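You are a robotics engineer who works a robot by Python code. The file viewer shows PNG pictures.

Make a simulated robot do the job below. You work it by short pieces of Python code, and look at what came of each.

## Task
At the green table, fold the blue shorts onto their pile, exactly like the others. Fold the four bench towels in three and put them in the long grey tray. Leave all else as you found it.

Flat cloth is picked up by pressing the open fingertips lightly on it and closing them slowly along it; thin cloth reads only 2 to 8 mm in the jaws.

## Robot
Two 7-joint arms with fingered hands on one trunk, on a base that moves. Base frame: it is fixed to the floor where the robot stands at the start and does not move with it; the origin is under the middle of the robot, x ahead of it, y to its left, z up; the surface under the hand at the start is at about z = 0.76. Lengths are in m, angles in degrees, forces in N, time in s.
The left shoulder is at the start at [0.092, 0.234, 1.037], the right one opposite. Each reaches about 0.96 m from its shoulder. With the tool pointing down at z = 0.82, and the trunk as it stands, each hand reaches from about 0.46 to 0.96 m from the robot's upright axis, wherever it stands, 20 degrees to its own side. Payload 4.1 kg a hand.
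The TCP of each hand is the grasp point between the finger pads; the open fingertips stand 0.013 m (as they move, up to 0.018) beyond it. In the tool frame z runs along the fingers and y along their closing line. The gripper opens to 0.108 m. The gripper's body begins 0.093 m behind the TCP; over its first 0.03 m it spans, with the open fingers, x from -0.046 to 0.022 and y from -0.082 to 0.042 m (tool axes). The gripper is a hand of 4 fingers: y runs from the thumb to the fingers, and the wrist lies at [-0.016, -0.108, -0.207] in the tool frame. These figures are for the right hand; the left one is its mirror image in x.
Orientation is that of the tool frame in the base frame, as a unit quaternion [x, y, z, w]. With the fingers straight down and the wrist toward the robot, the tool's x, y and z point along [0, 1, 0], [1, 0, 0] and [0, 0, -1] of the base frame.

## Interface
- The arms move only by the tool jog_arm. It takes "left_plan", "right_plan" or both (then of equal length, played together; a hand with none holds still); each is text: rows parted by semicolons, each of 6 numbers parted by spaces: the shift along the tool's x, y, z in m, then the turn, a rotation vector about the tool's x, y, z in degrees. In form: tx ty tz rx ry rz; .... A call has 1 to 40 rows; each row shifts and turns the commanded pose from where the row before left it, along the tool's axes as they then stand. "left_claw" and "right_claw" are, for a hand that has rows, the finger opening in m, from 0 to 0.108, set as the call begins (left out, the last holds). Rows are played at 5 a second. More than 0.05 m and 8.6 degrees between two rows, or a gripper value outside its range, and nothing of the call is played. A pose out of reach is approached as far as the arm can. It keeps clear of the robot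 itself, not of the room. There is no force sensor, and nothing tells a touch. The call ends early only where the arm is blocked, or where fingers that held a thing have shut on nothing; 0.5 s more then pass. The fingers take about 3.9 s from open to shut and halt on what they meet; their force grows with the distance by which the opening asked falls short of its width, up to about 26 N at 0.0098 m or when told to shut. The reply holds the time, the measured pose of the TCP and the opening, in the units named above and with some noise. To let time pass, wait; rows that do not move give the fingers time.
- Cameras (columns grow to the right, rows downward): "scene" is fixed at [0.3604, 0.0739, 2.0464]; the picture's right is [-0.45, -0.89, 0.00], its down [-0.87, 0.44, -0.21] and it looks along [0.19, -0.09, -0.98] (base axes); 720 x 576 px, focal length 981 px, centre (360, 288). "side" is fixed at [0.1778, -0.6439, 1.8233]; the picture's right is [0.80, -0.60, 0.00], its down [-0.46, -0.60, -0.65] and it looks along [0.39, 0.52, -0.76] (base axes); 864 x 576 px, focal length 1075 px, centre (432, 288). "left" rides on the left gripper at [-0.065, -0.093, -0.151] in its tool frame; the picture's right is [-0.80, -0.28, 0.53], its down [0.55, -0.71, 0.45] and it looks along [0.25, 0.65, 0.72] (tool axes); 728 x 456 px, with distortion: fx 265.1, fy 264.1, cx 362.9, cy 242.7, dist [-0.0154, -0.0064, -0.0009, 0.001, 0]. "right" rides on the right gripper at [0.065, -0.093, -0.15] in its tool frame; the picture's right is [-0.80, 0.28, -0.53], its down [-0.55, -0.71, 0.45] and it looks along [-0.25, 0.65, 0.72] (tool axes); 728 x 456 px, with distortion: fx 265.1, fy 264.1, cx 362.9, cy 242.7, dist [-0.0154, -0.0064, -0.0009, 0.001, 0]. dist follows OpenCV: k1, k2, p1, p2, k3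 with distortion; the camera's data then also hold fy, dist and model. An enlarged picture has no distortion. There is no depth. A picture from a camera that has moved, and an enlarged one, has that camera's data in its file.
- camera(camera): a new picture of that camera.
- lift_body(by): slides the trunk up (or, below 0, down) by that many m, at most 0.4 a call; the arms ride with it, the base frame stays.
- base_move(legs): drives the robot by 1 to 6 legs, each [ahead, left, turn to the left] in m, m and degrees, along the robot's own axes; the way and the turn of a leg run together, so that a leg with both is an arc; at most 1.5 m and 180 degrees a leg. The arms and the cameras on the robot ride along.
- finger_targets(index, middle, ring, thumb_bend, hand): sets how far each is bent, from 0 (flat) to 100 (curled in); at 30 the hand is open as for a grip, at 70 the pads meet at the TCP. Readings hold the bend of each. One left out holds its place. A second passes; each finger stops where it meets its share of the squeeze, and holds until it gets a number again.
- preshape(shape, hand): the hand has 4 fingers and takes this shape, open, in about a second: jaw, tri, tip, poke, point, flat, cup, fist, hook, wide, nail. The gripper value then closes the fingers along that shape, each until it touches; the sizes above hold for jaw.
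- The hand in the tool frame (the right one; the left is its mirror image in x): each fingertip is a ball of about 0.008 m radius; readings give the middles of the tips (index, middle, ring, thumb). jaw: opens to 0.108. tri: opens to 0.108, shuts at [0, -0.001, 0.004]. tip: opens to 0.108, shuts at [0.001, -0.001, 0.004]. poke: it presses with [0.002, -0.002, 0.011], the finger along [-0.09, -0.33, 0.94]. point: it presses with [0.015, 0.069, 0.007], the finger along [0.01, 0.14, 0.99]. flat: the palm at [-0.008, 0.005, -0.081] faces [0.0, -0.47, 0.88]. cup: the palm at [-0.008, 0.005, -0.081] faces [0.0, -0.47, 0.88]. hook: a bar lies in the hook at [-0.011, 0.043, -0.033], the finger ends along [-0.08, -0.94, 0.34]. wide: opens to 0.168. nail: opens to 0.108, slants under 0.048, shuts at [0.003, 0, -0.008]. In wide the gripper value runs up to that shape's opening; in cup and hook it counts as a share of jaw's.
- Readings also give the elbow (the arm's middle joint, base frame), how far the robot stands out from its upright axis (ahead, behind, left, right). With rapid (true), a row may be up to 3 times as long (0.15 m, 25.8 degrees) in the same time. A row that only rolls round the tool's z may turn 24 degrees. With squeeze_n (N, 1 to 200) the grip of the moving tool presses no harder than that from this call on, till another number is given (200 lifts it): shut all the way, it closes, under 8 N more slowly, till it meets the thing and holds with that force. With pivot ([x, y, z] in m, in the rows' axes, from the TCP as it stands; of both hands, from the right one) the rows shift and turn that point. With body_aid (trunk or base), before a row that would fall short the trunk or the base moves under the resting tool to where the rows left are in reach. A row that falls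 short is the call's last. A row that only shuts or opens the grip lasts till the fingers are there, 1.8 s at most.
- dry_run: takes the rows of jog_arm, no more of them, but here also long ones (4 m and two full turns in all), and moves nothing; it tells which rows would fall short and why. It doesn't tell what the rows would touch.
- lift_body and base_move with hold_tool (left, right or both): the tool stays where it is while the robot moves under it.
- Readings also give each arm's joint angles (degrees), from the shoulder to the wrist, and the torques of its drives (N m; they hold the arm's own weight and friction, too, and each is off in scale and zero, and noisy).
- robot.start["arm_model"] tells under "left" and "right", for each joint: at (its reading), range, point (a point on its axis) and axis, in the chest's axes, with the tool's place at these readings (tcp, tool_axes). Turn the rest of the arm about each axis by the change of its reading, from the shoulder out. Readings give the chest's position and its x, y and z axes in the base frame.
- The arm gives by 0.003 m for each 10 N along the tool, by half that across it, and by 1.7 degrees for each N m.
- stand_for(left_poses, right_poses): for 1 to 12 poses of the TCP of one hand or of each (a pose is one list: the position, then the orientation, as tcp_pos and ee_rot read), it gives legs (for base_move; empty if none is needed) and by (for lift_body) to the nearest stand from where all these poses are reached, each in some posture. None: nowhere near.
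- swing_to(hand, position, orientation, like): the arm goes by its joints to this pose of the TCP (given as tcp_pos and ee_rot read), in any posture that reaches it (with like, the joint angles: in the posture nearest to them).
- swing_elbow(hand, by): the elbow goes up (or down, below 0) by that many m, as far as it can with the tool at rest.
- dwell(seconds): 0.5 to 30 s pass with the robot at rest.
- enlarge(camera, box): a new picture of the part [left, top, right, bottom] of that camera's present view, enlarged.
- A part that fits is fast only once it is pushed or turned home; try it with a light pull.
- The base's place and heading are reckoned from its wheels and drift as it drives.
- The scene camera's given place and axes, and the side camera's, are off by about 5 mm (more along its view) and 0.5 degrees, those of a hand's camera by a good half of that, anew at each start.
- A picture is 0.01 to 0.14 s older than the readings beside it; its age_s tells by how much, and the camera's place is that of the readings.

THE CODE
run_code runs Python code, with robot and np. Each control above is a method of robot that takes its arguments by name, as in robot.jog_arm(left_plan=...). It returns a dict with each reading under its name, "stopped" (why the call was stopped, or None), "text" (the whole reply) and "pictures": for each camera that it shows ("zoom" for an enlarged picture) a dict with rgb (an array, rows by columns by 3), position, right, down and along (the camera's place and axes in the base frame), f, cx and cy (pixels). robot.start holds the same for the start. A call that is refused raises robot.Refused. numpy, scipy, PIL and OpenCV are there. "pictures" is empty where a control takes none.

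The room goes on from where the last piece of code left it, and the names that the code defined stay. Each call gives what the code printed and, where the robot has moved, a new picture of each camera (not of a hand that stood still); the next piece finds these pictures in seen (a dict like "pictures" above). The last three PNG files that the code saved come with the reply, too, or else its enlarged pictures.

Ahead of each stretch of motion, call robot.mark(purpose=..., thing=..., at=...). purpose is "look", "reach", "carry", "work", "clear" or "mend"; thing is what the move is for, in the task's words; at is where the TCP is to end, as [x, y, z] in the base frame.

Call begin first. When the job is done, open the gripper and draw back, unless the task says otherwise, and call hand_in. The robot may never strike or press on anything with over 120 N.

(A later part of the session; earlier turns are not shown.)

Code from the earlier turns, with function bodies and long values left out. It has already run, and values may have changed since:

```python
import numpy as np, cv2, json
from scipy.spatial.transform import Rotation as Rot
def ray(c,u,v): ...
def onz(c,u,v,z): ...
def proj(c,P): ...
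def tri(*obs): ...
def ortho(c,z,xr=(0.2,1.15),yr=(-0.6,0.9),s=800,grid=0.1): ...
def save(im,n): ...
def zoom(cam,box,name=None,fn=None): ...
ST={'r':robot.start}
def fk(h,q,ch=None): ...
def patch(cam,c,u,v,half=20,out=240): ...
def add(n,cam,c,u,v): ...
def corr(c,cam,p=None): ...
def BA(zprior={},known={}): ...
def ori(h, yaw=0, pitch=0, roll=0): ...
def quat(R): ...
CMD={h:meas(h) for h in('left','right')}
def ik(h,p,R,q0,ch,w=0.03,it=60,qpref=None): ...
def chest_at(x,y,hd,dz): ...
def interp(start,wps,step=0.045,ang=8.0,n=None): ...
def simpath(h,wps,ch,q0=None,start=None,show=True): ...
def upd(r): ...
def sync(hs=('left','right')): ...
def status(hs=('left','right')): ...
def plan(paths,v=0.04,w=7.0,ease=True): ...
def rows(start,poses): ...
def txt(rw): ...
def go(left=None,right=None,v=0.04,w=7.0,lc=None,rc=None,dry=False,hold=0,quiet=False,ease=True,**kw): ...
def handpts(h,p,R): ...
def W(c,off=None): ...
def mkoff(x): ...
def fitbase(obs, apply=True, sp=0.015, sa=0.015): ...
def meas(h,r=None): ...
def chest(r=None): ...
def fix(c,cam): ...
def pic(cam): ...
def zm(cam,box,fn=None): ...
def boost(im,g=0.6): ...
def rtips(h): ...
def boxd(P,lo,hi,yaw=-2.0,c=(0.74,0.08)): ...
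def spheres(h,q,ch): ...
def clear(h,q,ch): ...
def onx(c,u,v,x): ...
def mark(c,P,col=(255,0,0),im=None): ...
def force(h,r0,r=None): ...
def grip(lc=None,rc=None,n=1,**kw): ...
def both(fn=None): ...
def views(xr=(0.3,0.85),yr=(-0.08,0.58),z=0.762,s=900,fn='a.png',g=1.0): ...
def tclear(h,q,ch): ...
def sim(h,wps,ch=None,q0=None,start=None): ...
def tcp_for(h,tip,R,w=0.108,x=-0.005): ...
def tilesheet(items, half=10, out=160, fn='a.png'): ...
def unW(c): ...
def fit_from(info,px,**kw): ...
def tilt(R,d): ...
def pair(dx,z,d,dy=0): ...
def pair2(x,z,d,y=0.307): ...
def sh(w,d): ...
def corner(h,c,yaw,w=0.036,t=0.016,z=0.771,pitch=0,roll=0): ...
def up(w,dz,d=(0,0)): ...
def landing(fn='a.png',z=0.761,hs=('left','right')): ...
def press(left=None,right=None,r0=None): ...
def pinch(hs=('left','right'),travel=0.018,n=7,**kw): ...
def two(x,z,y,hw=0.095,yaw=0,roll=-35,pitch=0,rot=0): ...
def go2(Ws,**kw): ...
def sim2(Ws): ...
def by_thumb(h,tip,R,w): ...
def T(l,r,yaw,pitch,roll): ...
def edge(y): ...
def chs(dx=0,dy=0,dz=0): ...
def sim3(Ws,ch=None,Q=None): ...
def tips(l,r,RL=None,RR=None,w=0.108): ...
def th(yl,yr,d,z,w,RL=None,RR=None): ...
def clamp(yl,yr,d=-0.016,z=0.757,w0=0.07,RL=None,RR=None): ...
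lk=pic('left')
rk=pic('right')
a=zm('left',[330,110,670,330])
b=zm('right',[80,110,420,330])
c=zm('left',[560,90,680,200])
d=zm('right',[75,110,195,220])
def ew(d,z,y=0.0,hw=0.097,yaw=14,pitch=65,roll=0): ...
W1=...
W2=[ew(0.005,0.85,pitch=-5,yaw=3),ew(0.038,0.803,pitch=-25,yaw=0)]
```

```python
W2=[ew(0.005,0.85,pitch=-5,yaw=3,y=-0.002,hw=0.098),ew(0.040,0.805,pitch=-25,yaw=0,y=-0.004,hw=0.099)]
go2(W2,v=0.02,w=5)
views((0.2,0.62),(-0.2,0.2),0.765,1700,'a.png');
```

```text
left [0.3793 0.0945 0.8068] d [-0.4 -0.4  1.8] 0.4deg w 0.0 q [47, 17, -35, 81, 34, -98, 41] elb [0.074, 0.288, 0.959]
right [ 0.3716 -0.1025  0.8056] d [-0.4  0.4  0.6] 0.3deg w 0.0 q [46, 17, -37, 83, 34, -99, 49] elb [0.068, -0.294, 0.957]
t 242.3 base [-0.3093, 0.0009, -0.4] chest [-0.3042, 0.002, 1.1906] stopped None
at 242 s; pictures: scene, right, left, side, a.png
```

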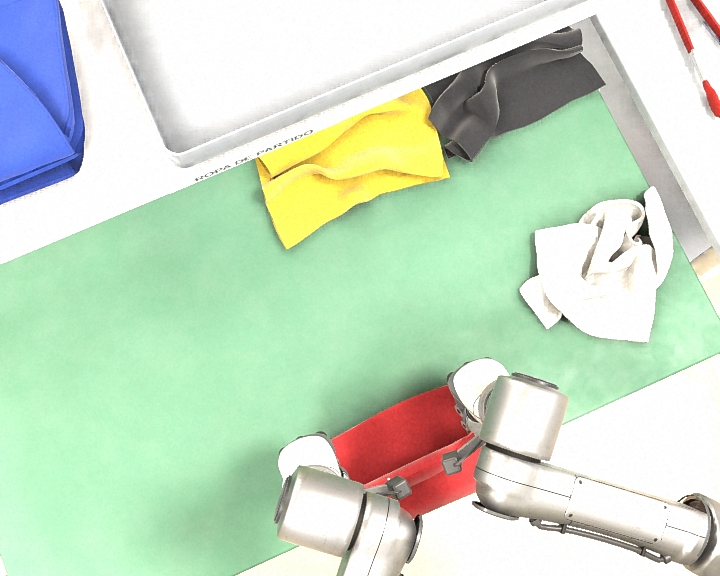

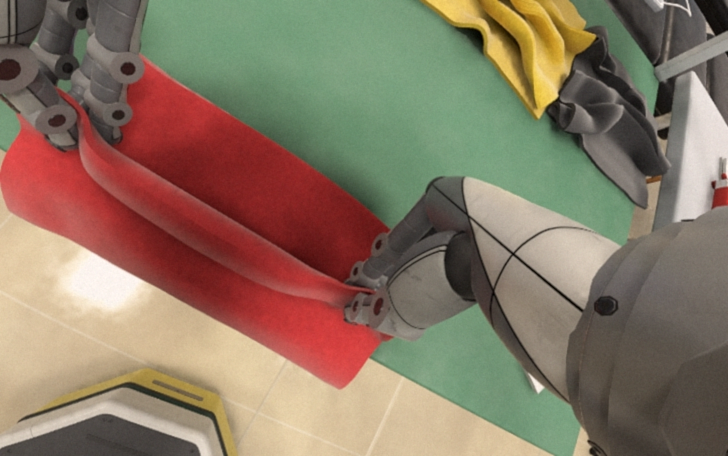

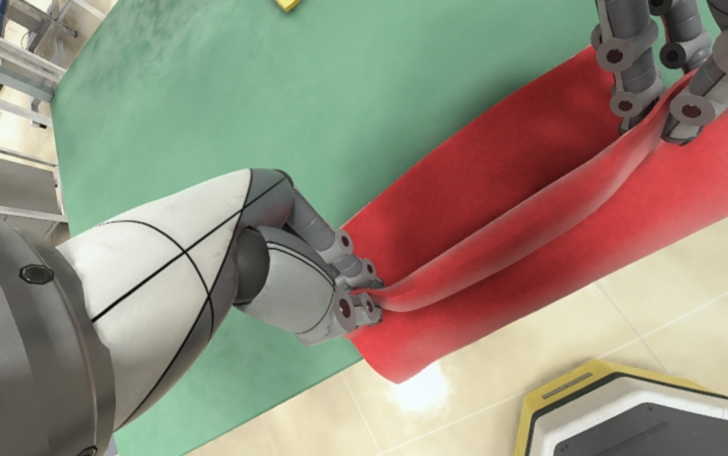

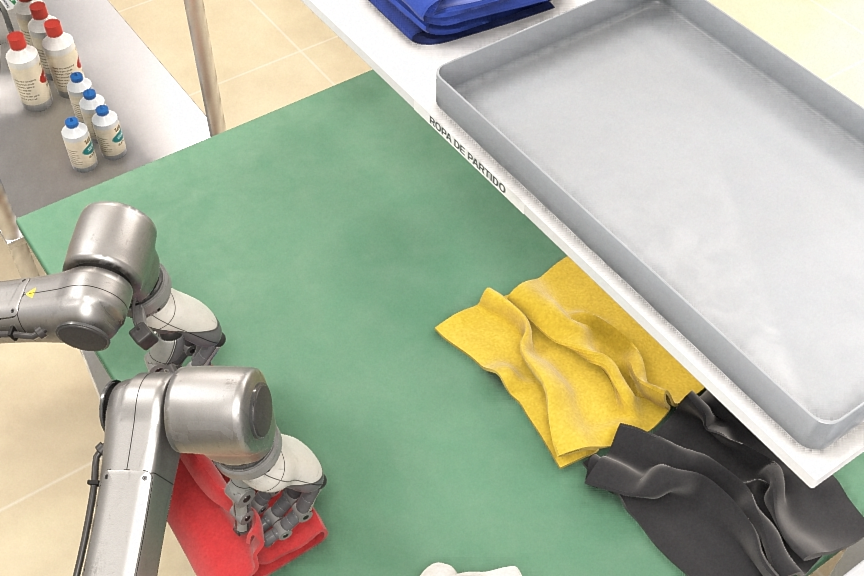

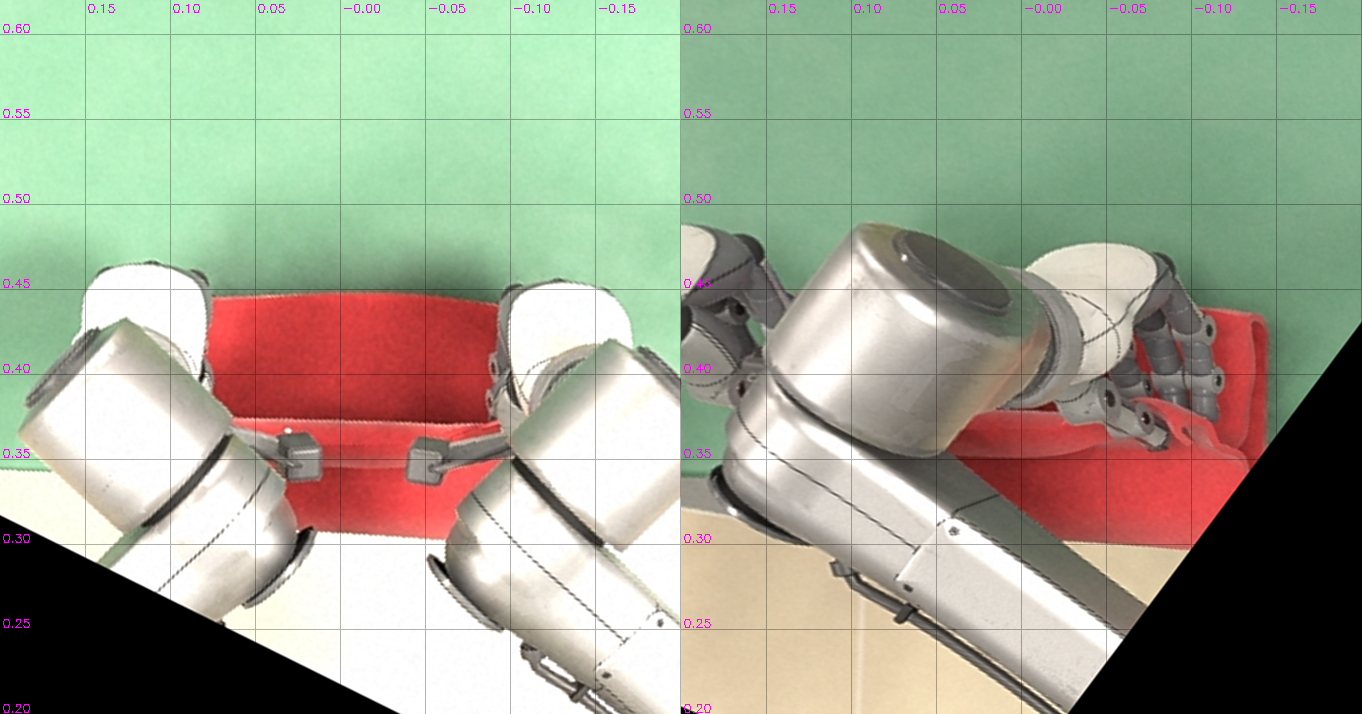

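```python
robot.mark(purpose='clear',thing='red towel',at=[0.44,0.095,0.83])
go2([ew(0.056,0.806,pitch=-21,yaw=0,y=-0.004,hw=0.099)],lc=0.04,rc=0.04,v=0.003,w=2,quiet=True)
A=np.hstack([pic('left')['rgb'][:,250:],pic('right')['rgb'][:,:478]]); save(boost(A,0.75),'a.png'); status()
```

```text
left [0.3953 0.0947 0.8068] d [-0.4 -0.2  0.8] 0.1deg w 0.0397 q [47, 17, -36, 80, 31, -94, 41] elb [0.075, 0.288, 0.959]
right [ 0.3883 -0.103   0.8063] d [ 0.3 -0.1  0.3] 0.2deg w 0.0407 q [46, 18, -38, 83, 31, -96, 49] elb [0.069, -0.294, 0.9579]
t 244.2 base [-0.3093, 0.0009, -0.4] chest [-0.3042, 0.0019, 1.1906] stopped None
at 244 s; pictures: scene, right, left, side, a.png
```

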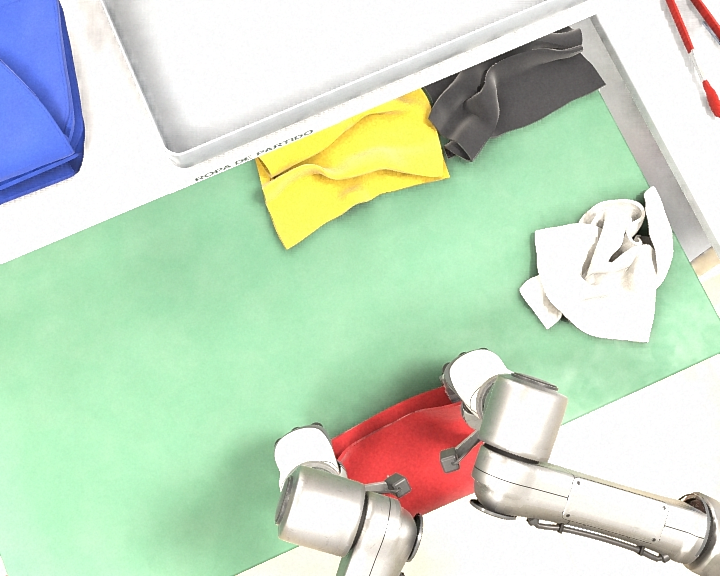

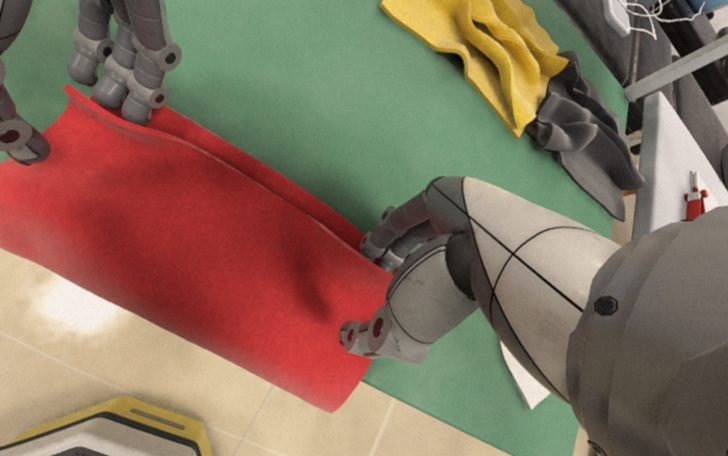

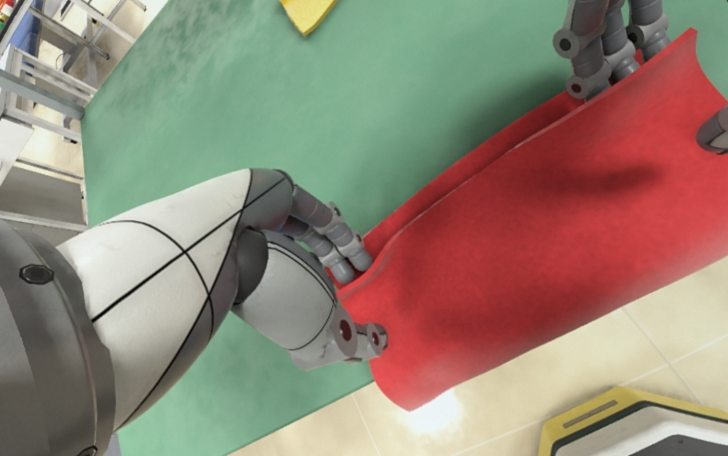

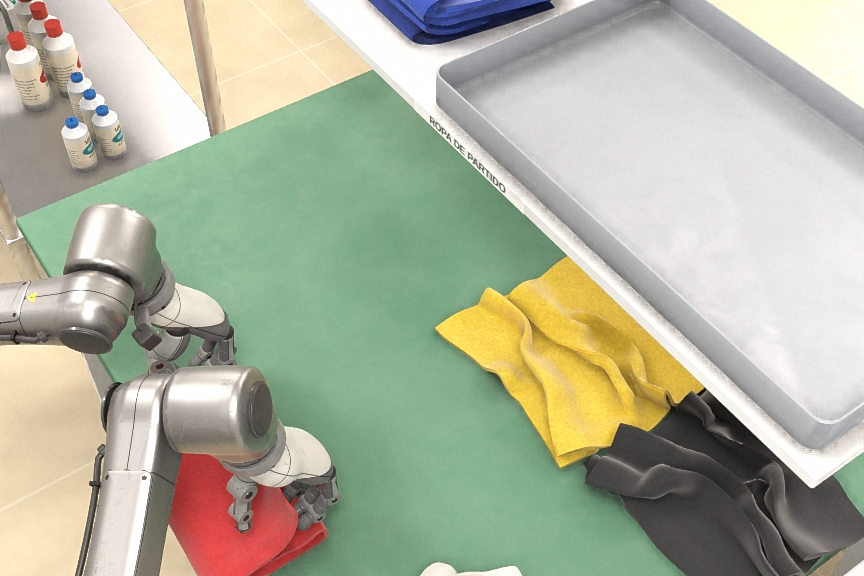

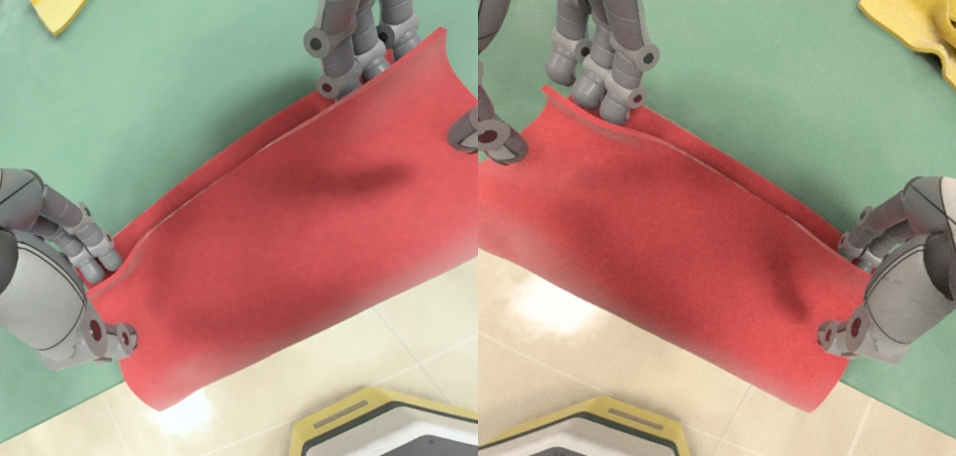

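```python
W3=[ew(0.078,0.818,pitch=-16,yaw=0,y=-0.004,hw=0.099),ew(0.068,0.848,pitch=-5,yaw=2,y=-0.004,hw=0.098)]
go2(W3,v=[0.012,0.02],w=5,quiet=True)
robot.mark(purpose='reach',thing='red towel, folded edge',at=[0.325,0.09,0.767])
W4=[ew(-0.01,0.855,pitch=22,yaw=6,y=-0.005,hw=0.094),ew(-0.065,0.805,pitch=48,yaw=12,y=-0.005,hw=0.092)]
go2(W4,v=0.035,w=7.5,lc=0.07,rc=0.07)
views((0.2,0.62),(-0.2,0.2),0.77,1700,'a.png');
```

```text
left [0.2742 0.0866 0.8058] d [-0.2 -0.4  0.8] 0.3deg w 0.068 q [-2, 18, -35, 105, -58, -23, 72] elb [-0.228, 0.343, 0.821]
right [ 0.267  -0.0971  0.8047] d [-0.3 -0.2 -0.3] 0.2deg w 0.0697 q [6, 28, -50, 105, -64, -44, 90] elb [-0.179, -0.398, 0.847]
t 248.3 base [-0.3093, 0.0009, -0.4] chest [-0.3074, 0.0016, 1.1909] stopped None
at 248 s; pictures: scene, right, left, side, a.png
```

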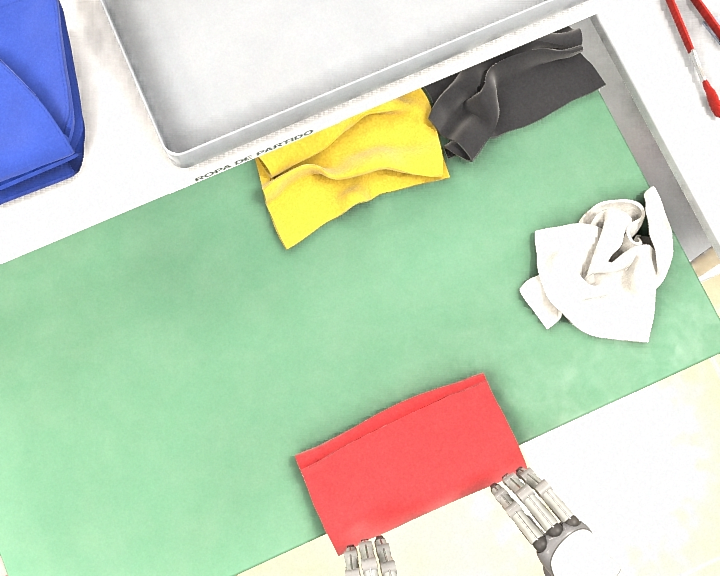

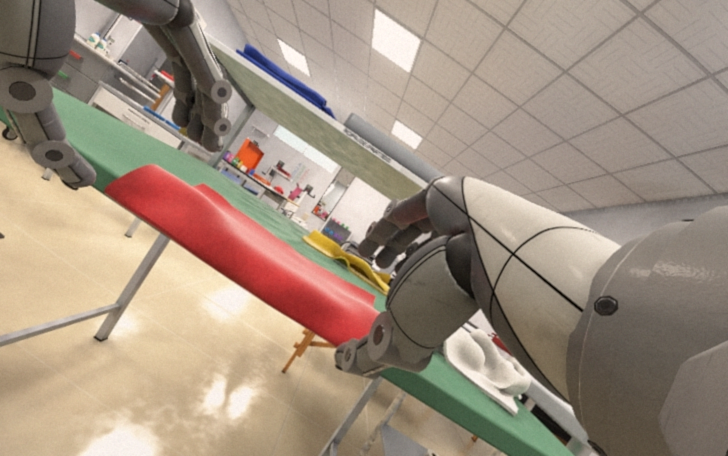

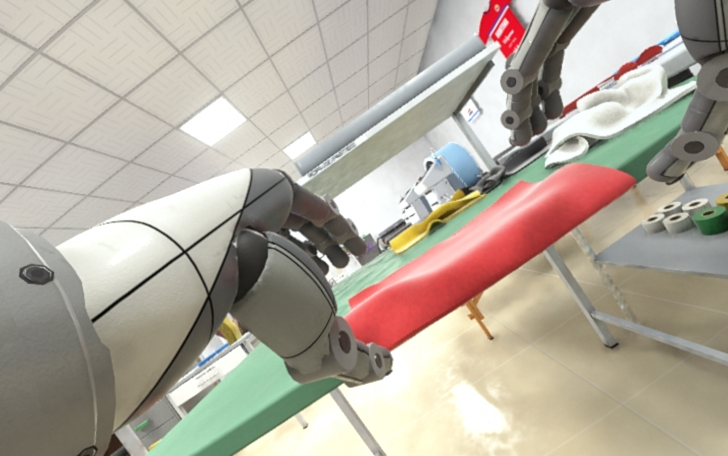

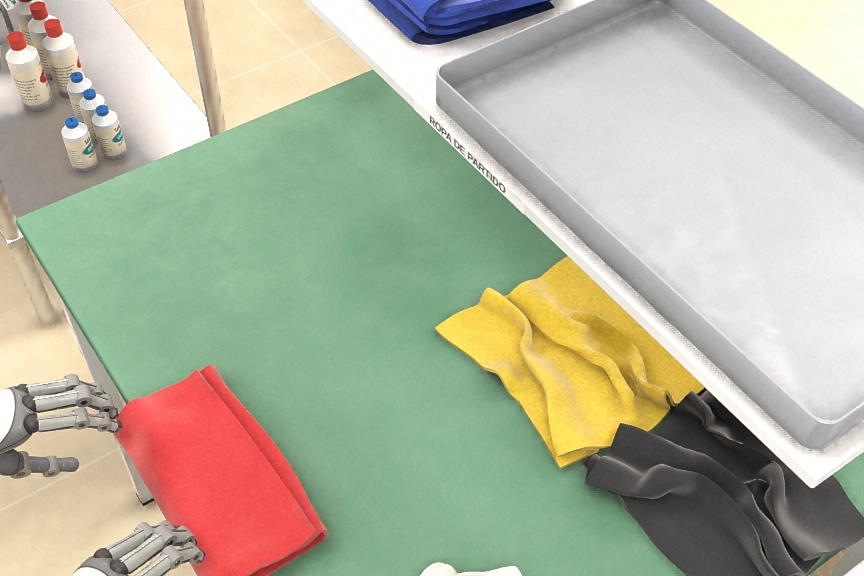

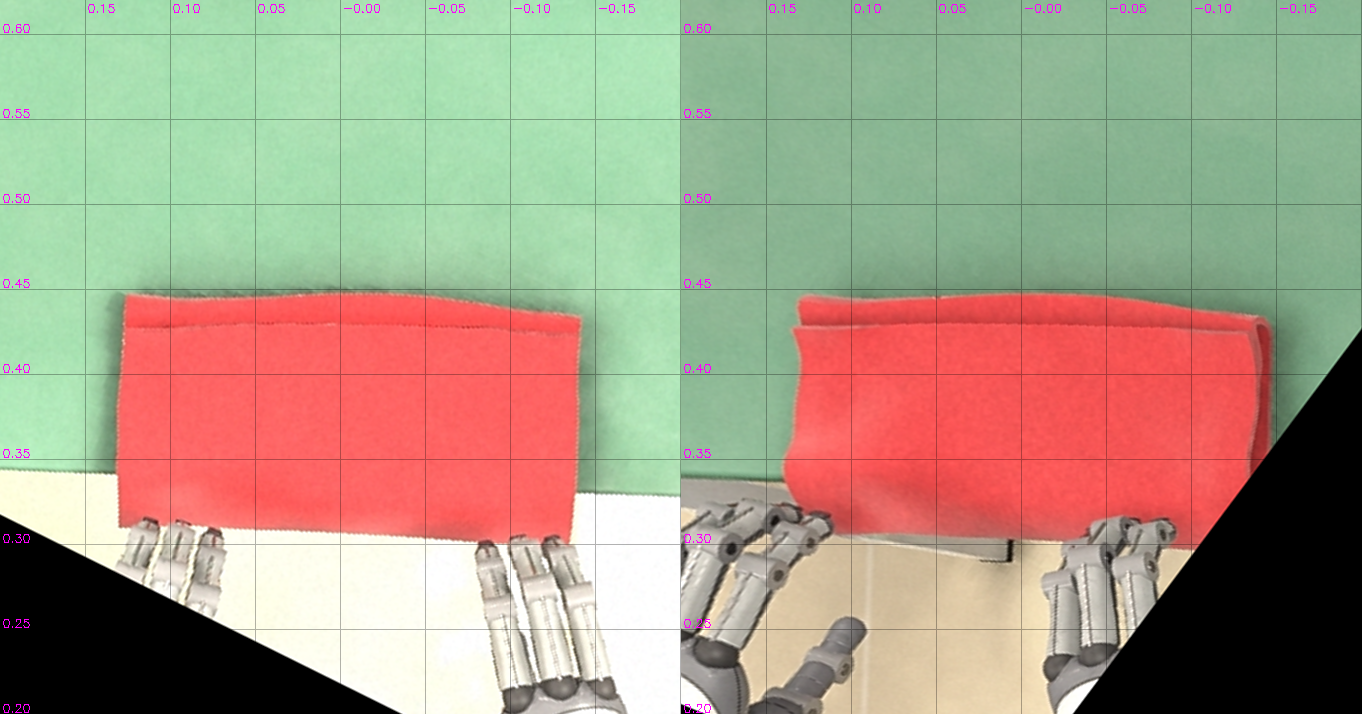

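```python
yl,yr=0.081,-0.089
PL_=Rot.from_euler('z',-2.2,degrees=True).as_matrix()@ori('left',-14,55,0); PR_=Rot.from_euler('z',-2.2,degrees=True).as_matrix()@ori('right',14,55,0)
def tp(d,z,w=0.07,dy=0.008): return tips((edge(yl)+d,yl-dy,z),(edge(yr)+d,yr+dy,z),PL_,PR_,w)
Wa=[tp(-0.012,0.803),tp(0.022,0.796),tp(0.024,0.774),tp(0.007,0.773)]
yc=-0.004
def tw(x,z,y,pitch,hw=0.085,yaw=14,roll=0): return two(x,z,y,hw=hw,yaw=yaw,roll=roll,pitch=pitch,rot=-2.2)
Wb=[ew(-0.014,0.768,y=yc,hw=0.085,pitch=60),tw(0.33,0.795,yc,56),tw(0.38,0.865,yc,46),tw(0.45,0.94,yc,40),tw(0.55,1.03,yc,40)]
Q=sim3(Wa+Wb)
Wc=[tw(0.96,1.25,-0.06,40),tw(1.025,1.21,-0.063,40),tw(1.025,1.155,-0.063,40),tw(0.995,1.115,-0.062,38),tw(0.957,1.08,-0.06,32)]
Q2=sim3(Wc,chs(0.41,-0.056,0.22),Q)
```

```text
l [0.3   0.081 0.77 ] e0.000 [ -8 -13  -4  89 -72  17  58] elb [-0.25  0.14  0.82] wr [0.08 0.16 0.8 ] shelf (0.424, 12) table (0.146, 18)
l [0.334 0.081 0.763] e0.000 [ -2 -13  -1  83 -69  18  55] elb [-0.21  0.14  0.82] wr [0.12 0.16 0.79] shelf (0.398, 12) table (0.12, 18)
l [0.336 0.081 0.741] e0.000 [ -1 -15   1  79 -64  21  48] elb [-0.21  0.13  0.82] wr [0.12 0.16 0.77] shelf (0.403, 12) table (0.101, 18)
l [0.319 0.081 0.74 ] e0.000 [ -4 -15   0  81 -65  21  48] elb [-0.23  0.13  0.82] wr [0.1  0.16 0.77] shelf (0.423, 12) table (0.111, 18)
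l [0.325 0.081 0.768] e0.000 [ -3 -16   1  83 -60  24  44] elb [-0.22  0.12  0.82] wr [0.11 0.16 0.78] shelf (0.406, 12) table (0.12, 18)
l [0.333 0.081 0.795] e0.000 [ -2 -11  -3  88 -76  16  64] elb [-0.22  0.15  0.82] wr [0.11 0.16 0.82] shelf (0.384, 12) table (0.138, 18)
l [0.383 0.081 0.865] e0.000 [  10  -14   12   99 -141   35  128] elb [-0.14  0.14  0.83] wr [0.17 0.16 0.93] shelf (0.305, 12) table (0.144, 3)
l [0.453 0.081 0.94 ] e0.000 [  28  -15   23   97 -159   51  139] elb [-0.04  0.12  0.87] wr [0.25 0.16 1.03] shelf (0.213, 12) table (0.149, 2)
l [0.553 0.081 1.03 ] e0.000 [  48   -8   27   80 -164   51  146] elb [0.06 0.15 0.95] wr [0.35 0.16 1.12] shelf (0.11, 12) table (0.19, 2)
r [ 0.293 -0.087  0.77 ] e0.000 [  9  27 -50  90 -86 -39 115] elb [-0.14 -0.4   0.85] wr [ 0.07 -0.15  0.8 ] shelf (0.425, 12) table (0.147, 18)
r [ 0.327 -0.087  0.763] e0.000 [ 13  26 -49  84 -87 -38 119] elb [-0.12 -0.39  0.85] wr [ 0.1  -0.15  0.79] shelf (0.399, 12) table (0.121, 18)
r [ 0.329 -0.087  0.741] e0.000 [ 14  26 -51  80 -91 -39 125] elb [-0.11 -0.39  0.85] wr [ 0.11 -0.15  0.77] shelf (0.404, 12) table (0.102, 18)
r [ 0.312 -0.087  0.74 ] e0.000 [ 12  26 -51  82 -91 -40 124] elb [-0.12 -0.39  0.85] wr [ 0.09 -0.15  0.77] shelf (0.424, 12) table (0.112, 18)
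r [ 0.319 -0.089  0.768] e0.000 [ 14  27 -51  83 -95 -42 127] elb [-0.11 -0.4   0.86] wr [ 0.09 -0.15  0.78] shelf (0.406, 12) table (0.121, 18)
r [ 0.327 -0.089  0.795] e0.000 [ 12  26 -47  90 -83 -37 113] elb [-0.12 -0.4   0.85] wr [ 0.1  -0.15  0.82] shelf (0.385, 12) table (0.138, 18)
r [ 0.377 -0.089  0.865] e0.000 [ 22  28 -48 100 -42 -43  78] elb [-0.06 -0.39  0.88] wr [ 0.16 -0.15  0.93] shelf (0.306, 12) table (0.145, 3)
r [ 0.447 -0.089  0.94 ] e0.000 [ 37  31 -49 100 -17 -51  68] elb [ 0.03 -0.4   0.94] wr [ 0.24 -0.15  1.03] shelf (0.214, 12) table (0.158, 2)
r [ 0.547 -0.089  1.03 ] e0.000 [ 53  31 -47  86  -2 -48  63] elb [ 0.1  -0.37  1.02] wr [ 0.34 -0.15  1.12] shelf (0.111, 12) table (0.181, 2)
l [0.963 0.025 1.25 ] e0.000 [  48   -8   27   80 -164   51  146] elb [0.47 0.1  1.17] wr [0.76 0.1  1.34] shelf (0.099, 16) table (0.333, 4)
l [1.028 0.022 1.21 ] e0.000 [  58  -11   47   58 -162   39  125] elb [0.5  0.07 1.22] wr [0.83 0.1  1.3 ] shelf (0.059, 15) table (0.342, 4)
l [1.028 0.022 1.155] e0.000 [  61  -16   65   52 -158   35  103] elb [0.5  0.04 1.22] wr [0.83 0.1  1.24] shelf (0.004, 15) table (0.351, 2)
l [0.998 0.023 1.115] e0.000 [  55  -19   60   58 -157   37  105] elb [0.47 0.03 1.19] wr [0.8  0.1  1.21] shelf (-0.009, 2) table (0.319, 2)
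l [0.96  0.025 1.08 ] e0.000 [  46  -18   47   66 -163   42  120] elb [0.44 0.04 1.16] wr [0.77 0.1  1.2 ] shelf (-0.005, 2) table (0.317, 2)
r [ 0.957 -0.145  1.25 ] e0.000 [ 53  31 -47  86  -2 -48  63] elb [ 0.51 -0.43  1.24] wr [ 0.75 -0.2   1.34] shelf (0.099, 16) table (0.407, 4)
r [ 1.022 -0.148  1.21 ] e0.000 [ 56  24 -47  65  -5 -33  64] elb [ 0.53 -0.38  1.24] wr [ 0.81 -0.21  1.3 ] shelf (0.059, 15) table (0.407, 4)
r [ 1.022 -0.148  1.155] e0.000 [ 53  20 -45  59 -14 -27  67] elb [ 0.52 -0.36  1.21] wr [ 0.81 -0.21  1.24] shelf (0.004, 15) table (0.355, 2)
r [ 0.992 -0.147  1.115] e0.000 [ 48  21 -45  64 -16 -30  68] elb [ 0.5  -0.37  1.19] wr [ 0.79 -0.21  1.21] shelf (-0.016, 2) table (0.323, 2)
r [ 0.954 -0.145  1.08 ] e0.000 [ 45  23 -49  71  -9 -37  65] elb [ 0.48 -0.39  1.18] wr [ 0.76 -0.2   1.2 ] shelf (-0.022, 2) table (0.314, 2)
at 248 s; pictures: none, as the robot has not moved
```

```python
def clear(h,q,ch):
    P,r=spheres(h,q,ch)
    Rz=Rot.from_euler('z',2.2,degrees=True).as_matrix(); c=np.array([0.7375,-0.184,0]); L=(P-c)@Rz.T
    B=[([-0.008,-0.30,1.028],[0.36,0.69,1.055]),([0,-0.28,1.05],[0.005,0.28,1.095]),([0.338,-0.28,1.05],[0.343,0.28,1.095]),([0,-0.28,1.05],[0.343,-0.275,1.095]),([0,0.275,1.05],[0.343,0.28,1.095]),([0.05,0.31,1.05],[0.34,0.64,1.125])]
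    d=np.minimum.reduce([boxd(L,a,b) for a,b in B])-r
    return round(float(d.min()),3),int(d.argmin())
```

```text
at 248 s; pictures: none, as the robot has not moved
```

```python
def nullmove(h,q,ch,dz):
    q=np.array(q,float); p,R,pts,ax=fk(h,q,ch); z1=pts[3][2]+dz
    for k in range(400):
        t,TR,pts,ax=fk(h,q,ch); e=z1-pts[3][2]
        if abs(e)<0.002: break
        J=np.vstack([np.cross(ax,t-pts).T,0.3*ax.T]); n=np.linalg.svd(J)[2][-1]
        g=fk(h,q+n*0.5,ch)[2][3][2]-pts[3][2]
        q=q+n*np.sign(g*e)*0.8; q,_=ik(h,p,R,q,ch)
    return q
q0={h:np.array(ST['r'][h+'_joint angles']) for h in('left','right')}
q1={'left':nullmove('left',q0['left'],chest(),0.06),'right':nullmove('right',q0['right'],chest(),0.03)}; print({k:v.round() for k,v in q1.items()})
Wb=[ew(-0.014,0.768,y=yc,hw=0.085,pitch=58),tw(0.33,0.795,yc,54),tw(0.38,0.865,yc,42),tw(0.45,0.94,yc,34),tw(0.54,1.01,yc,32)]
Q=sim3(Wa+Wb,None,q1)
Wc=[tw(0.96,1.25,-0.06,32),tw(1.03,1.21,-0.063,32),tw(1.03,1.155,-0.063,32),tw(0.995,1.115,-0.062,30),tw(0.957,1.08,-0.06,26)]
Q2=sim3(Wc,chs(0.42,-0.056,0.235),Q)
```

```text
{'left': array([ 12.,  36., -56., 105., -62., -43.,  98.]), 'right': array([ 14.,  35., -61., 106., -62., -53.,  98.])}
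l [0.3   0.081 0.77 ] e0.000 [ 14  34 -55  90 -86 -38 123] elb [-0.12  0.41  0.87] wr [0.08 0.16 0.8 ] shelf (0.431, 12) table (0.146, 18)
l [0.334 0.081 0.763] e0.000 [ 18  32 -55  83 -88 -37 128] elb [-0.09  0.4   0.88] wr [0.12 0.16 0.79] shelf (0.405, 12) table (0.12, 18)
l [0.336 0.081 0.741] e0.000 [ 19  32 -56  79 -91 -38 133] elb [-0.09  0.4   0.88] wr [0.12 0.16 0.77] shelf (0.41, 12) table (0.101, 18)
l [0.319 0.081 0.74 ] e0.000 [ 17  32 -57  81 -91 -39 132] elb [-0.1   0.4   0.87] wr [0.1  0.16 0.77] shelf (0.43, 12) table (0.111, 18)
l [0.325 0.081 0.768] e0.000 [ 18  33 -56  84 -92 -40 132] elb [-0.1   0.41  0.88] wr [0.11 0.16 0.79] shelf (0.412, 12) table (0.12, 18)
l [0.333 0.081 0.795] e0.000 [ 17  33 -52  90 -79 -34 117] elb [-0.1   0.41  0.88] wr [0.12 0.16 0.83] shelf (0.39, 12) table (0.138, 18)
l [0.383 0.081 0.865] e0.000 [ 30  37 -57 101 -33 -42  84] elb [-0.03  0.42  0.93] wr [0.18 0.16 0.95] shelf (0.311, 12) table (0.146, 3)
l [0.453 0.081 0.94 ] e0.000 [ 48  41 -60 100  -4 -48  74] elb [0.06 0.42 1.01] wr [0.26 0.15 1.05] shelf (0.219, 12) table (0.164, 2)
l [0.543 0.081 1.01 ] e0.000 [ 62  39 -62  86  13 -43  67] elb [0.11 0.39 1.09] wr [0.35 0.15 1.13] shelf (0.122, 12) table (0.198, 2)
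r [ 0.293 -0.087  0.77 ] e0.000 [ 16  32 -61  91 -79 -49 117] elb [-0.1  -0.43  0.87] wr [ 0.07 -0.15  0.8 ] shelf (0.425, 12) table (0.147, 18)
r [ 0.327 -0.087  0.763] e0.000 [ 20  31 -61  85 -79 -47 121] elb [-0.08 -0.41  0.88] wr [ 0.1  -0.15  0.79] shelf (0.399, 12) table (0.121, 18)
r [ 0.329 -0.087  0.741] e0.000 [ 20  30 -62  80 -82 -48 126] elb [-0.07 -0.41  0.88] wr [ 0.11 -0.15  0.77] shelf (0.404, 12) table (0.102, 18)
r [ 0.312 -0.087  0.74 ] e0.000 [ 19  31 -62  83 -83 -49 124] elb [-0.09 -0.41  0.87] wr [ 0.09 -0.15  0.77] shelf (0.424, 12) table (0.112, 18)
r [ 0.319 -0.089  0.768] e0.000 [ 19  32 -62  85 -83 -49 124] elb [-0.08 -0.42  0.88] wr [ 0.09 -0.15  0.79] shelf (0.405, 12) table (0.121, 18)
r [ 0.327 -0.089  0.795] e0.000 [ 19  32 -59  91 -72 -46 112] elb [-0.08 -0.42  0.88] wr [ 0.1  -0.15  0.83] shelf (0.383, 12) table (0.139, 18)
r [ 0.377 -0.089  0.865] e0.000 [ 30  35 -58 103 -35 -51  84] elb [-0.02 -0.43  0.92] wr [ 0.17 -0.15  0.95] shelf (0.304, 12) table (0.147, 3)
r [ 0.447 -0.089  0.94 ] e0.000 [ 45  37 -58 102  -7 -57  74] elb [ 0.06 -0.42  0.99] wr [ 0.25 -0.15  1.05] shelf (0.212, 12) table (0.165, 2)
r [ 0.537 -0.089  1.01 ] e0.000 [ 59  36 -57  88   9 -52  67] elb [ 0.12 -0.39  1.06] wr [ 0.34 -0.15  1.13] shelf (0.114, 12) table (0.199, 2)
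l [0.963 0.025 1.25 ] e0.000 [ 63  40 -62  87  14 -43  67] elb [0.53 0.33 1.32] wr [0.77 0.1  1.37] shelf (0.112, 16) table (0.483, 2)
l [1.033 0.022 1.21 ] e0.000 [ 65  30 -64  63  15 -30  63] elb [0.56 0.27 1.32] wr [0.84 0.09 1.33] shelf (0.08, 16) table (0.445, 2)
l [1.033 0.022 1.155] e0.000 [ 61  26 -62  57   8 -25  65] elb [0.55 0.25 1.28] wr [0.84 0.09 1.27] shelf (0.045, 16) table (0.389, 2)
l [0.998 0.023 1.115] e0.000 [ 56  28 -61  64   4 -28  67] elb [0.53 0.27 1.26] wr [0.81 0.09 1.24] shelf (0.015, 15) table (0.356, 2)
l [0.96  0.025 1.08 ] e0.000 [ 53  30 -63  71   5 -33  67] elb [0.51 0.29 1.24] wr [0.78 0.09 1.22] shelf (0.0, 15) table (0.337, 2)
r [ 0.957 -0.145  1.25 ] e0.000 [ 59  36 -57  89   9 -52  67] elb [ 0.54 -0.45  1.3 ] wr [ 0.76 -0.2   1.37] shelf (0.146, 2) table (0.468, 4)
r [ 1.027 -0.148  1.21 ] e0.000 [ 62  29 -59  67   9 -38  65] elb [ 0.55 -0.4   1.3 ] wr [ 0.83 -0.2   1.33] shelf (0.108, 16) table (0.444, 2)
r [ 1.027 -0.148  1.155] e0.000 [ 58  25 -58  61   2 -32  68] elb [ 0.54 -0.38  1.27] wr [ 0.83 -0.2   1.27] shelf (0.053, 16) table (0.387, 2)
r [ 0.992 -0.147  1.115] e0.000 [ 53  26 -58  67  -1 -36  69] elb [ 0.53 -0.4   1.24] wr [ 0.8  -0.2   1.24] shelf (0.015, 16) table (0.355, 2)
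r [ 0.954 -0.145  1.08 ] e0.000 [ 50  28 -59  73   1 -41  69] elb [ 0.51 -0.41  1.23] wr [ 0.77 -0.2   1.22] shelf (-0.001, 2) table (0.336, 2)
at 248 s; pictures: none, as the robot has not moved
```

```python
r=upd(robot.swing_elbow(hand='left',by=0.07)); r=upd(robot.swing_elbow(hand='right',by=0.04))
r0=go2([tp(-0.022,0.806),tp(0.020,0.798)],v=0.02,w=5,quiet=True)
w=tp(0.024,0.7745); press(w[0],w[1],r0)
go2([tp(0.007,0.7735)],v=0.008)
lk=pic('left');rk=pic('right')
views((0.2,0.5),(-0.2,0.2),0.77,1700,'a.png');
```

```text
left d [-0.5  0.1  2.2] tips z [0.7772 0.7778 0.78   0.7072] [-4.3  1.6  4. ]
right d [-0.6  0.4  1.5] tips z [0.7776 0.7772 0.7791 0.7066] [-4.1 -2.4  5.1]
left [0.3193 0.0808 0.7432] d [ 0.  -0.   2.6] 0.3deg w 0.0695 q [19, 33, -59, 82, -89, -41, 132] elb [-0.095, 0.42, 0.882]
right [ 0.3124 -0.086   0.7427] d [0.1 0.7 2.1] 0.2deg w 0.0712 q [21, 32, -66, 84, -80, -52, 124] elb [-0.09, -0.408, 0.88]
t 254.5 base [-0.3092, 0.0009, -0.4] chest [-0.3073, 0.002, 1.1911] stopped None
at 254 s; pictures: scene, right, left, side, a.png
```

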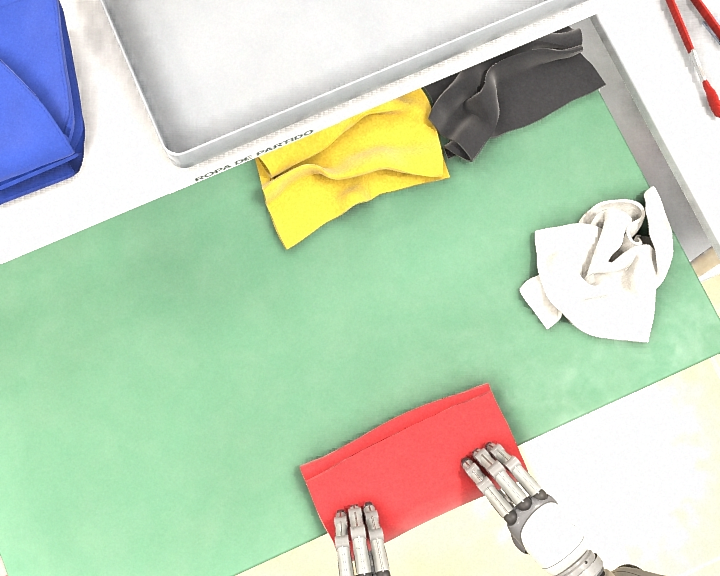

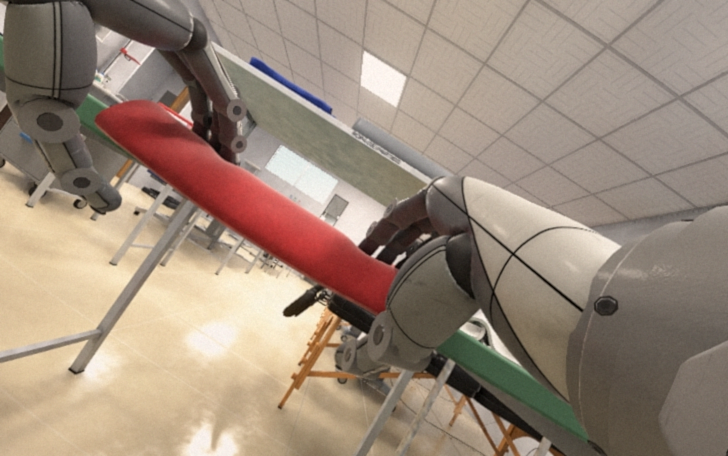

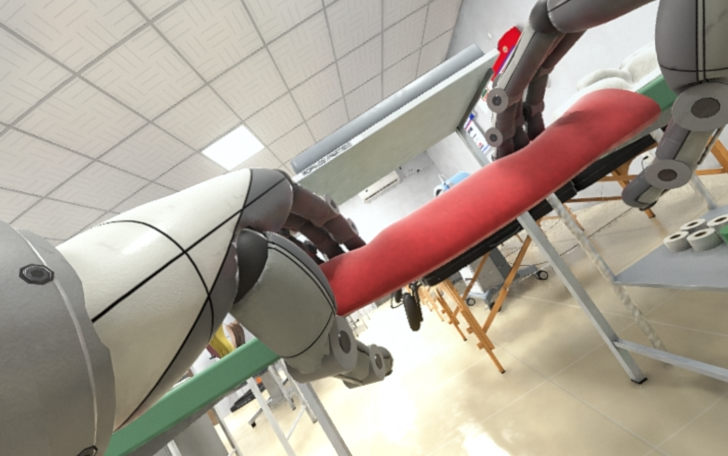

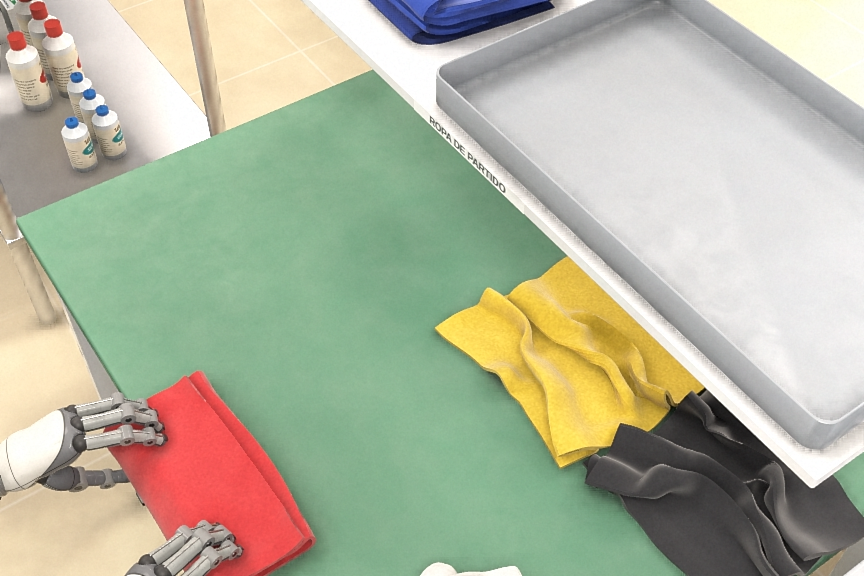

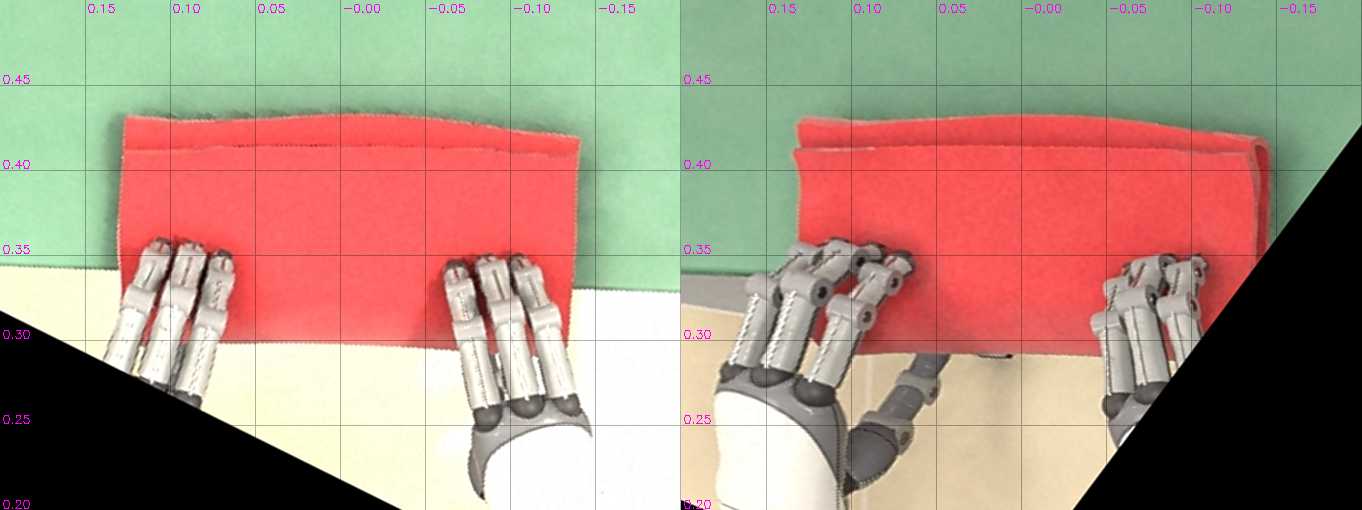

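```python
def clamp(yl,yr,w0,RL,RR,mid=(-0.013,0.742),end=(-0.013,0.760)):
    Ws=[th(yl,yr,mid[0],mid[1],w0*0.5,RL,RR),th(yl,yr,end[0],end[1],0.0,RL,RR)]
    n=int(round(w0/0.108*3.9*5)); a={}
    for i,h in enumerate(('left','right')):
        p0=CMD[h][0]; R=Ws[0][i][1]; K=np.array([p0,Ws[0][i][0],Ws[1][i][0]])
        P=[(np.array([np.interp((k+1)/(n-1),[0,.5,1],K[:,j]) for j in range(3)]),R) for k in range(n+1)]
        a[h+'_plan']=txt(rows(CMD[h],P)); a[h+'_claw']=0; CMD[h]=P[-1]
    r=upd(robot.jog_arm(**a))
    for h in('left','right'): print(h,'w',r[h+'_grip_width'],r[h+'_bend'],'d',((meas(h)[0]-CMD[h][0])*1000).round(1),np.round(r[h+'_fingertips'],3).tolist(),r['stopped'],r['clock'])
QL=tilt(PL_,-5); QR=tilt(PR_,-5)
go2([(up(CMD['left'],0.008),up(CMD['right'],0.008)),th(yl,yr,-0.011,0.716,0.07,QL,QR)],v=[0.008,0.012],w=4,quiet=True)
clamp(yl,yr,0.07,QL,QR)
both('a.png'); status()
```

```text
left w 0.0008 [68.0, 70.0, 71.0, 65.0] d [ 0.3 -0.4  4.6] [[-0.009, 0.006, 0.005], [0.009, 0.007, 0.004], [0.028, 0.004, 0.0], [0.0, -0.016, 0.003]] None 259.2
right w 0.0019 [68.0, 67.0, 70.0, 66.0] d [0.6 0.8 4.3] [[0.01, 0.006, 0.005], [-0.01, 0.009, 0.006], [-0.028, 0.005, 0.002], [-0.0, -0.014, 0.003]] None 259.2
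left [0.3271 0.0781 0.773 ] d [ 0.3 -0.4  4.6] 0.4deg w 0.0008 q [20, 34, -60, 83, -92, -44, 132] elb [-0.084, 0.422, 0.887]
right [ 0.3212 -0.0858  0.7727] d [0.6 0.8 4.3] 0.4deg w 0.0019 q [22, 33, -66, 85, -83, -54, 125] elb [-0.08, -0.411, 0.886]
t 259.2 base [-0.3092, 0.0009, -0.4] chest [-0.3076, 0.0019, 1.1908] stopped None
at 259 s; pictures: scene, right, left, side, a.png
```

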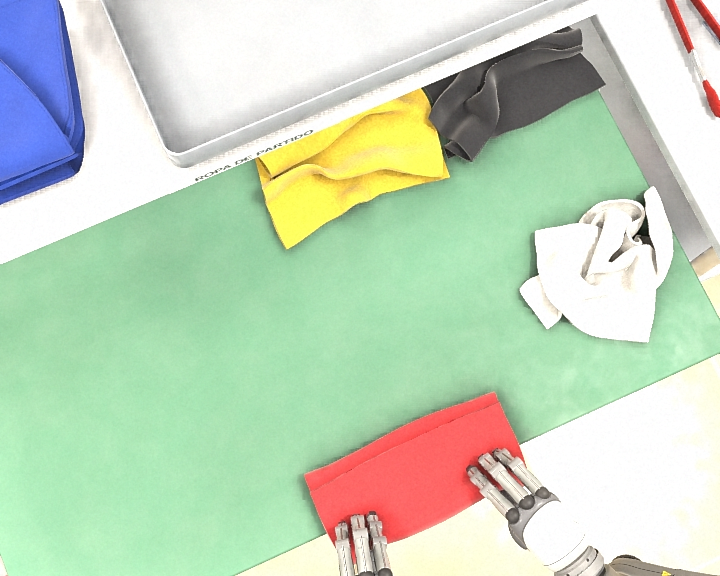

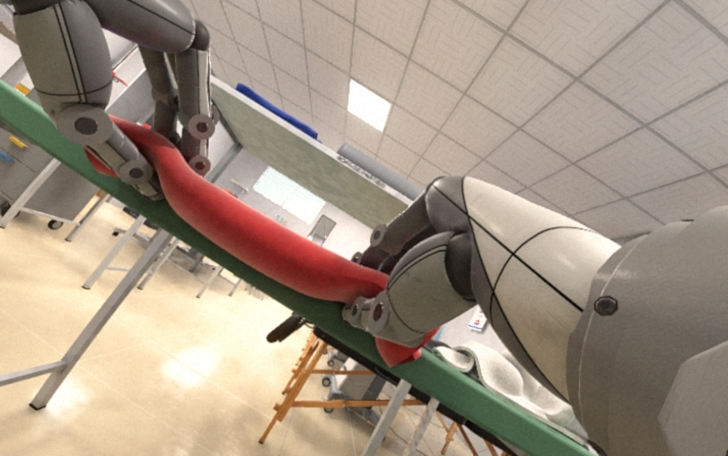

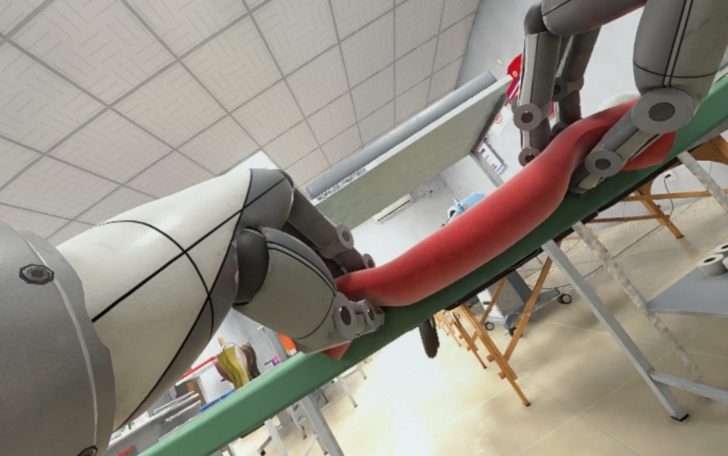

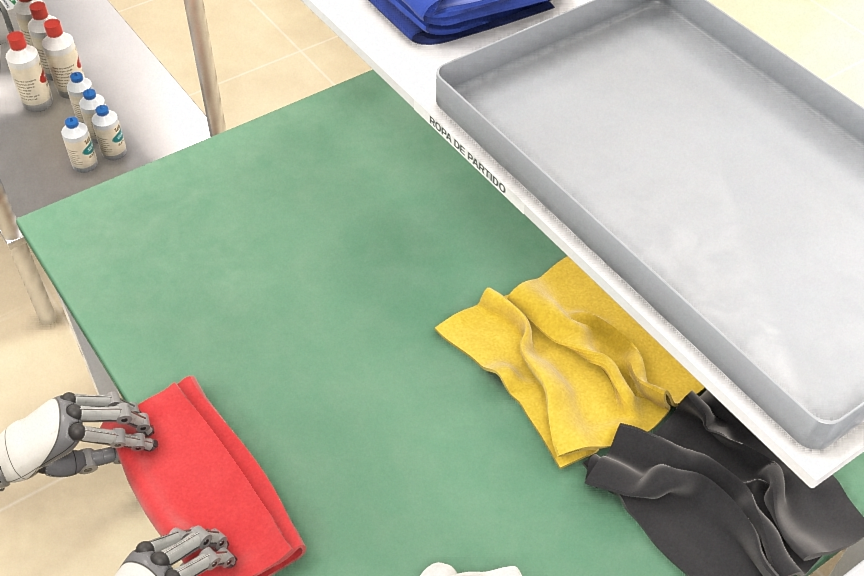

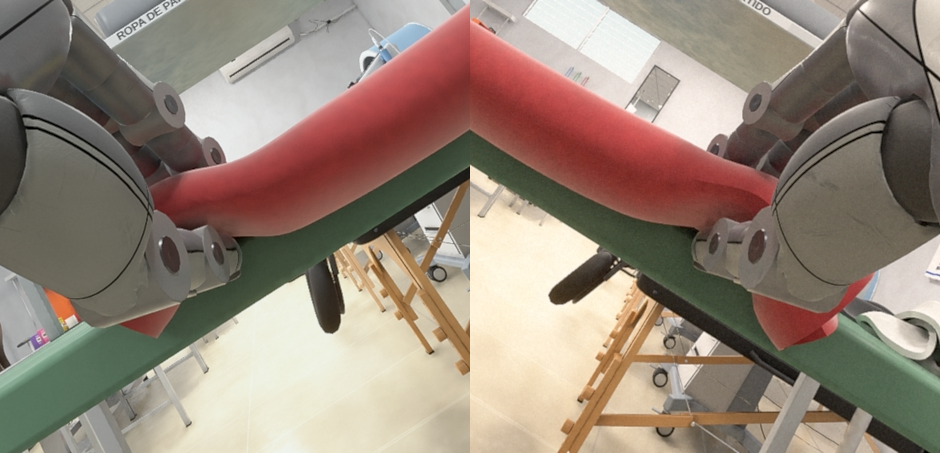

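```python
robot.mark(purpose='carry',thing='red towel, into the grey tray',at=[0.96,0.02,1.08])
def tw(x,z,y,pitch,hw=0.083,yaw=14,roll=0): return two(x,z,y,hw=hw,yaw=yaw,roll=roll,pitch=pitch,rot=-2.2)
Wb=[tw(0.326,0.797,yc,56),tw(0.37,0.865,yc,46),tw(0.45,0.94,yc,38),tw(0.53,1.0,yc,36)]
go2(Wb,v=[0.015,0.03,0.04,0.04],w=6,quiet=True)
r=upd(robot.lift_body(by=0.235)); sync(); status()
a=zm('side',[0,0,330,220]); save(boost(a['rgb'],0.8),'a.png')
```

```text
left [0.5338 0.0767 1.2359] d [0. 0. 0.] 0.0deg w 0.0 q [60, 41, -64, 90, 3, -42, 75] elb [0.1, 0.408, 1.31]
right [ 0.5266 -0.0861  1.2347] d [0. 0. 0.] 0.0deg w 0.0 q [57, 38, -60, 92, 0, -51, 75] elb [0.094, -0.396, 1.289]
t 265.4 base [-0.3093, 0.0009, -0.4] chest [-0.3022, 0.0018, 1.4251] stopped None
at 265 s; pictures: scene, right, left, side, a.png
```

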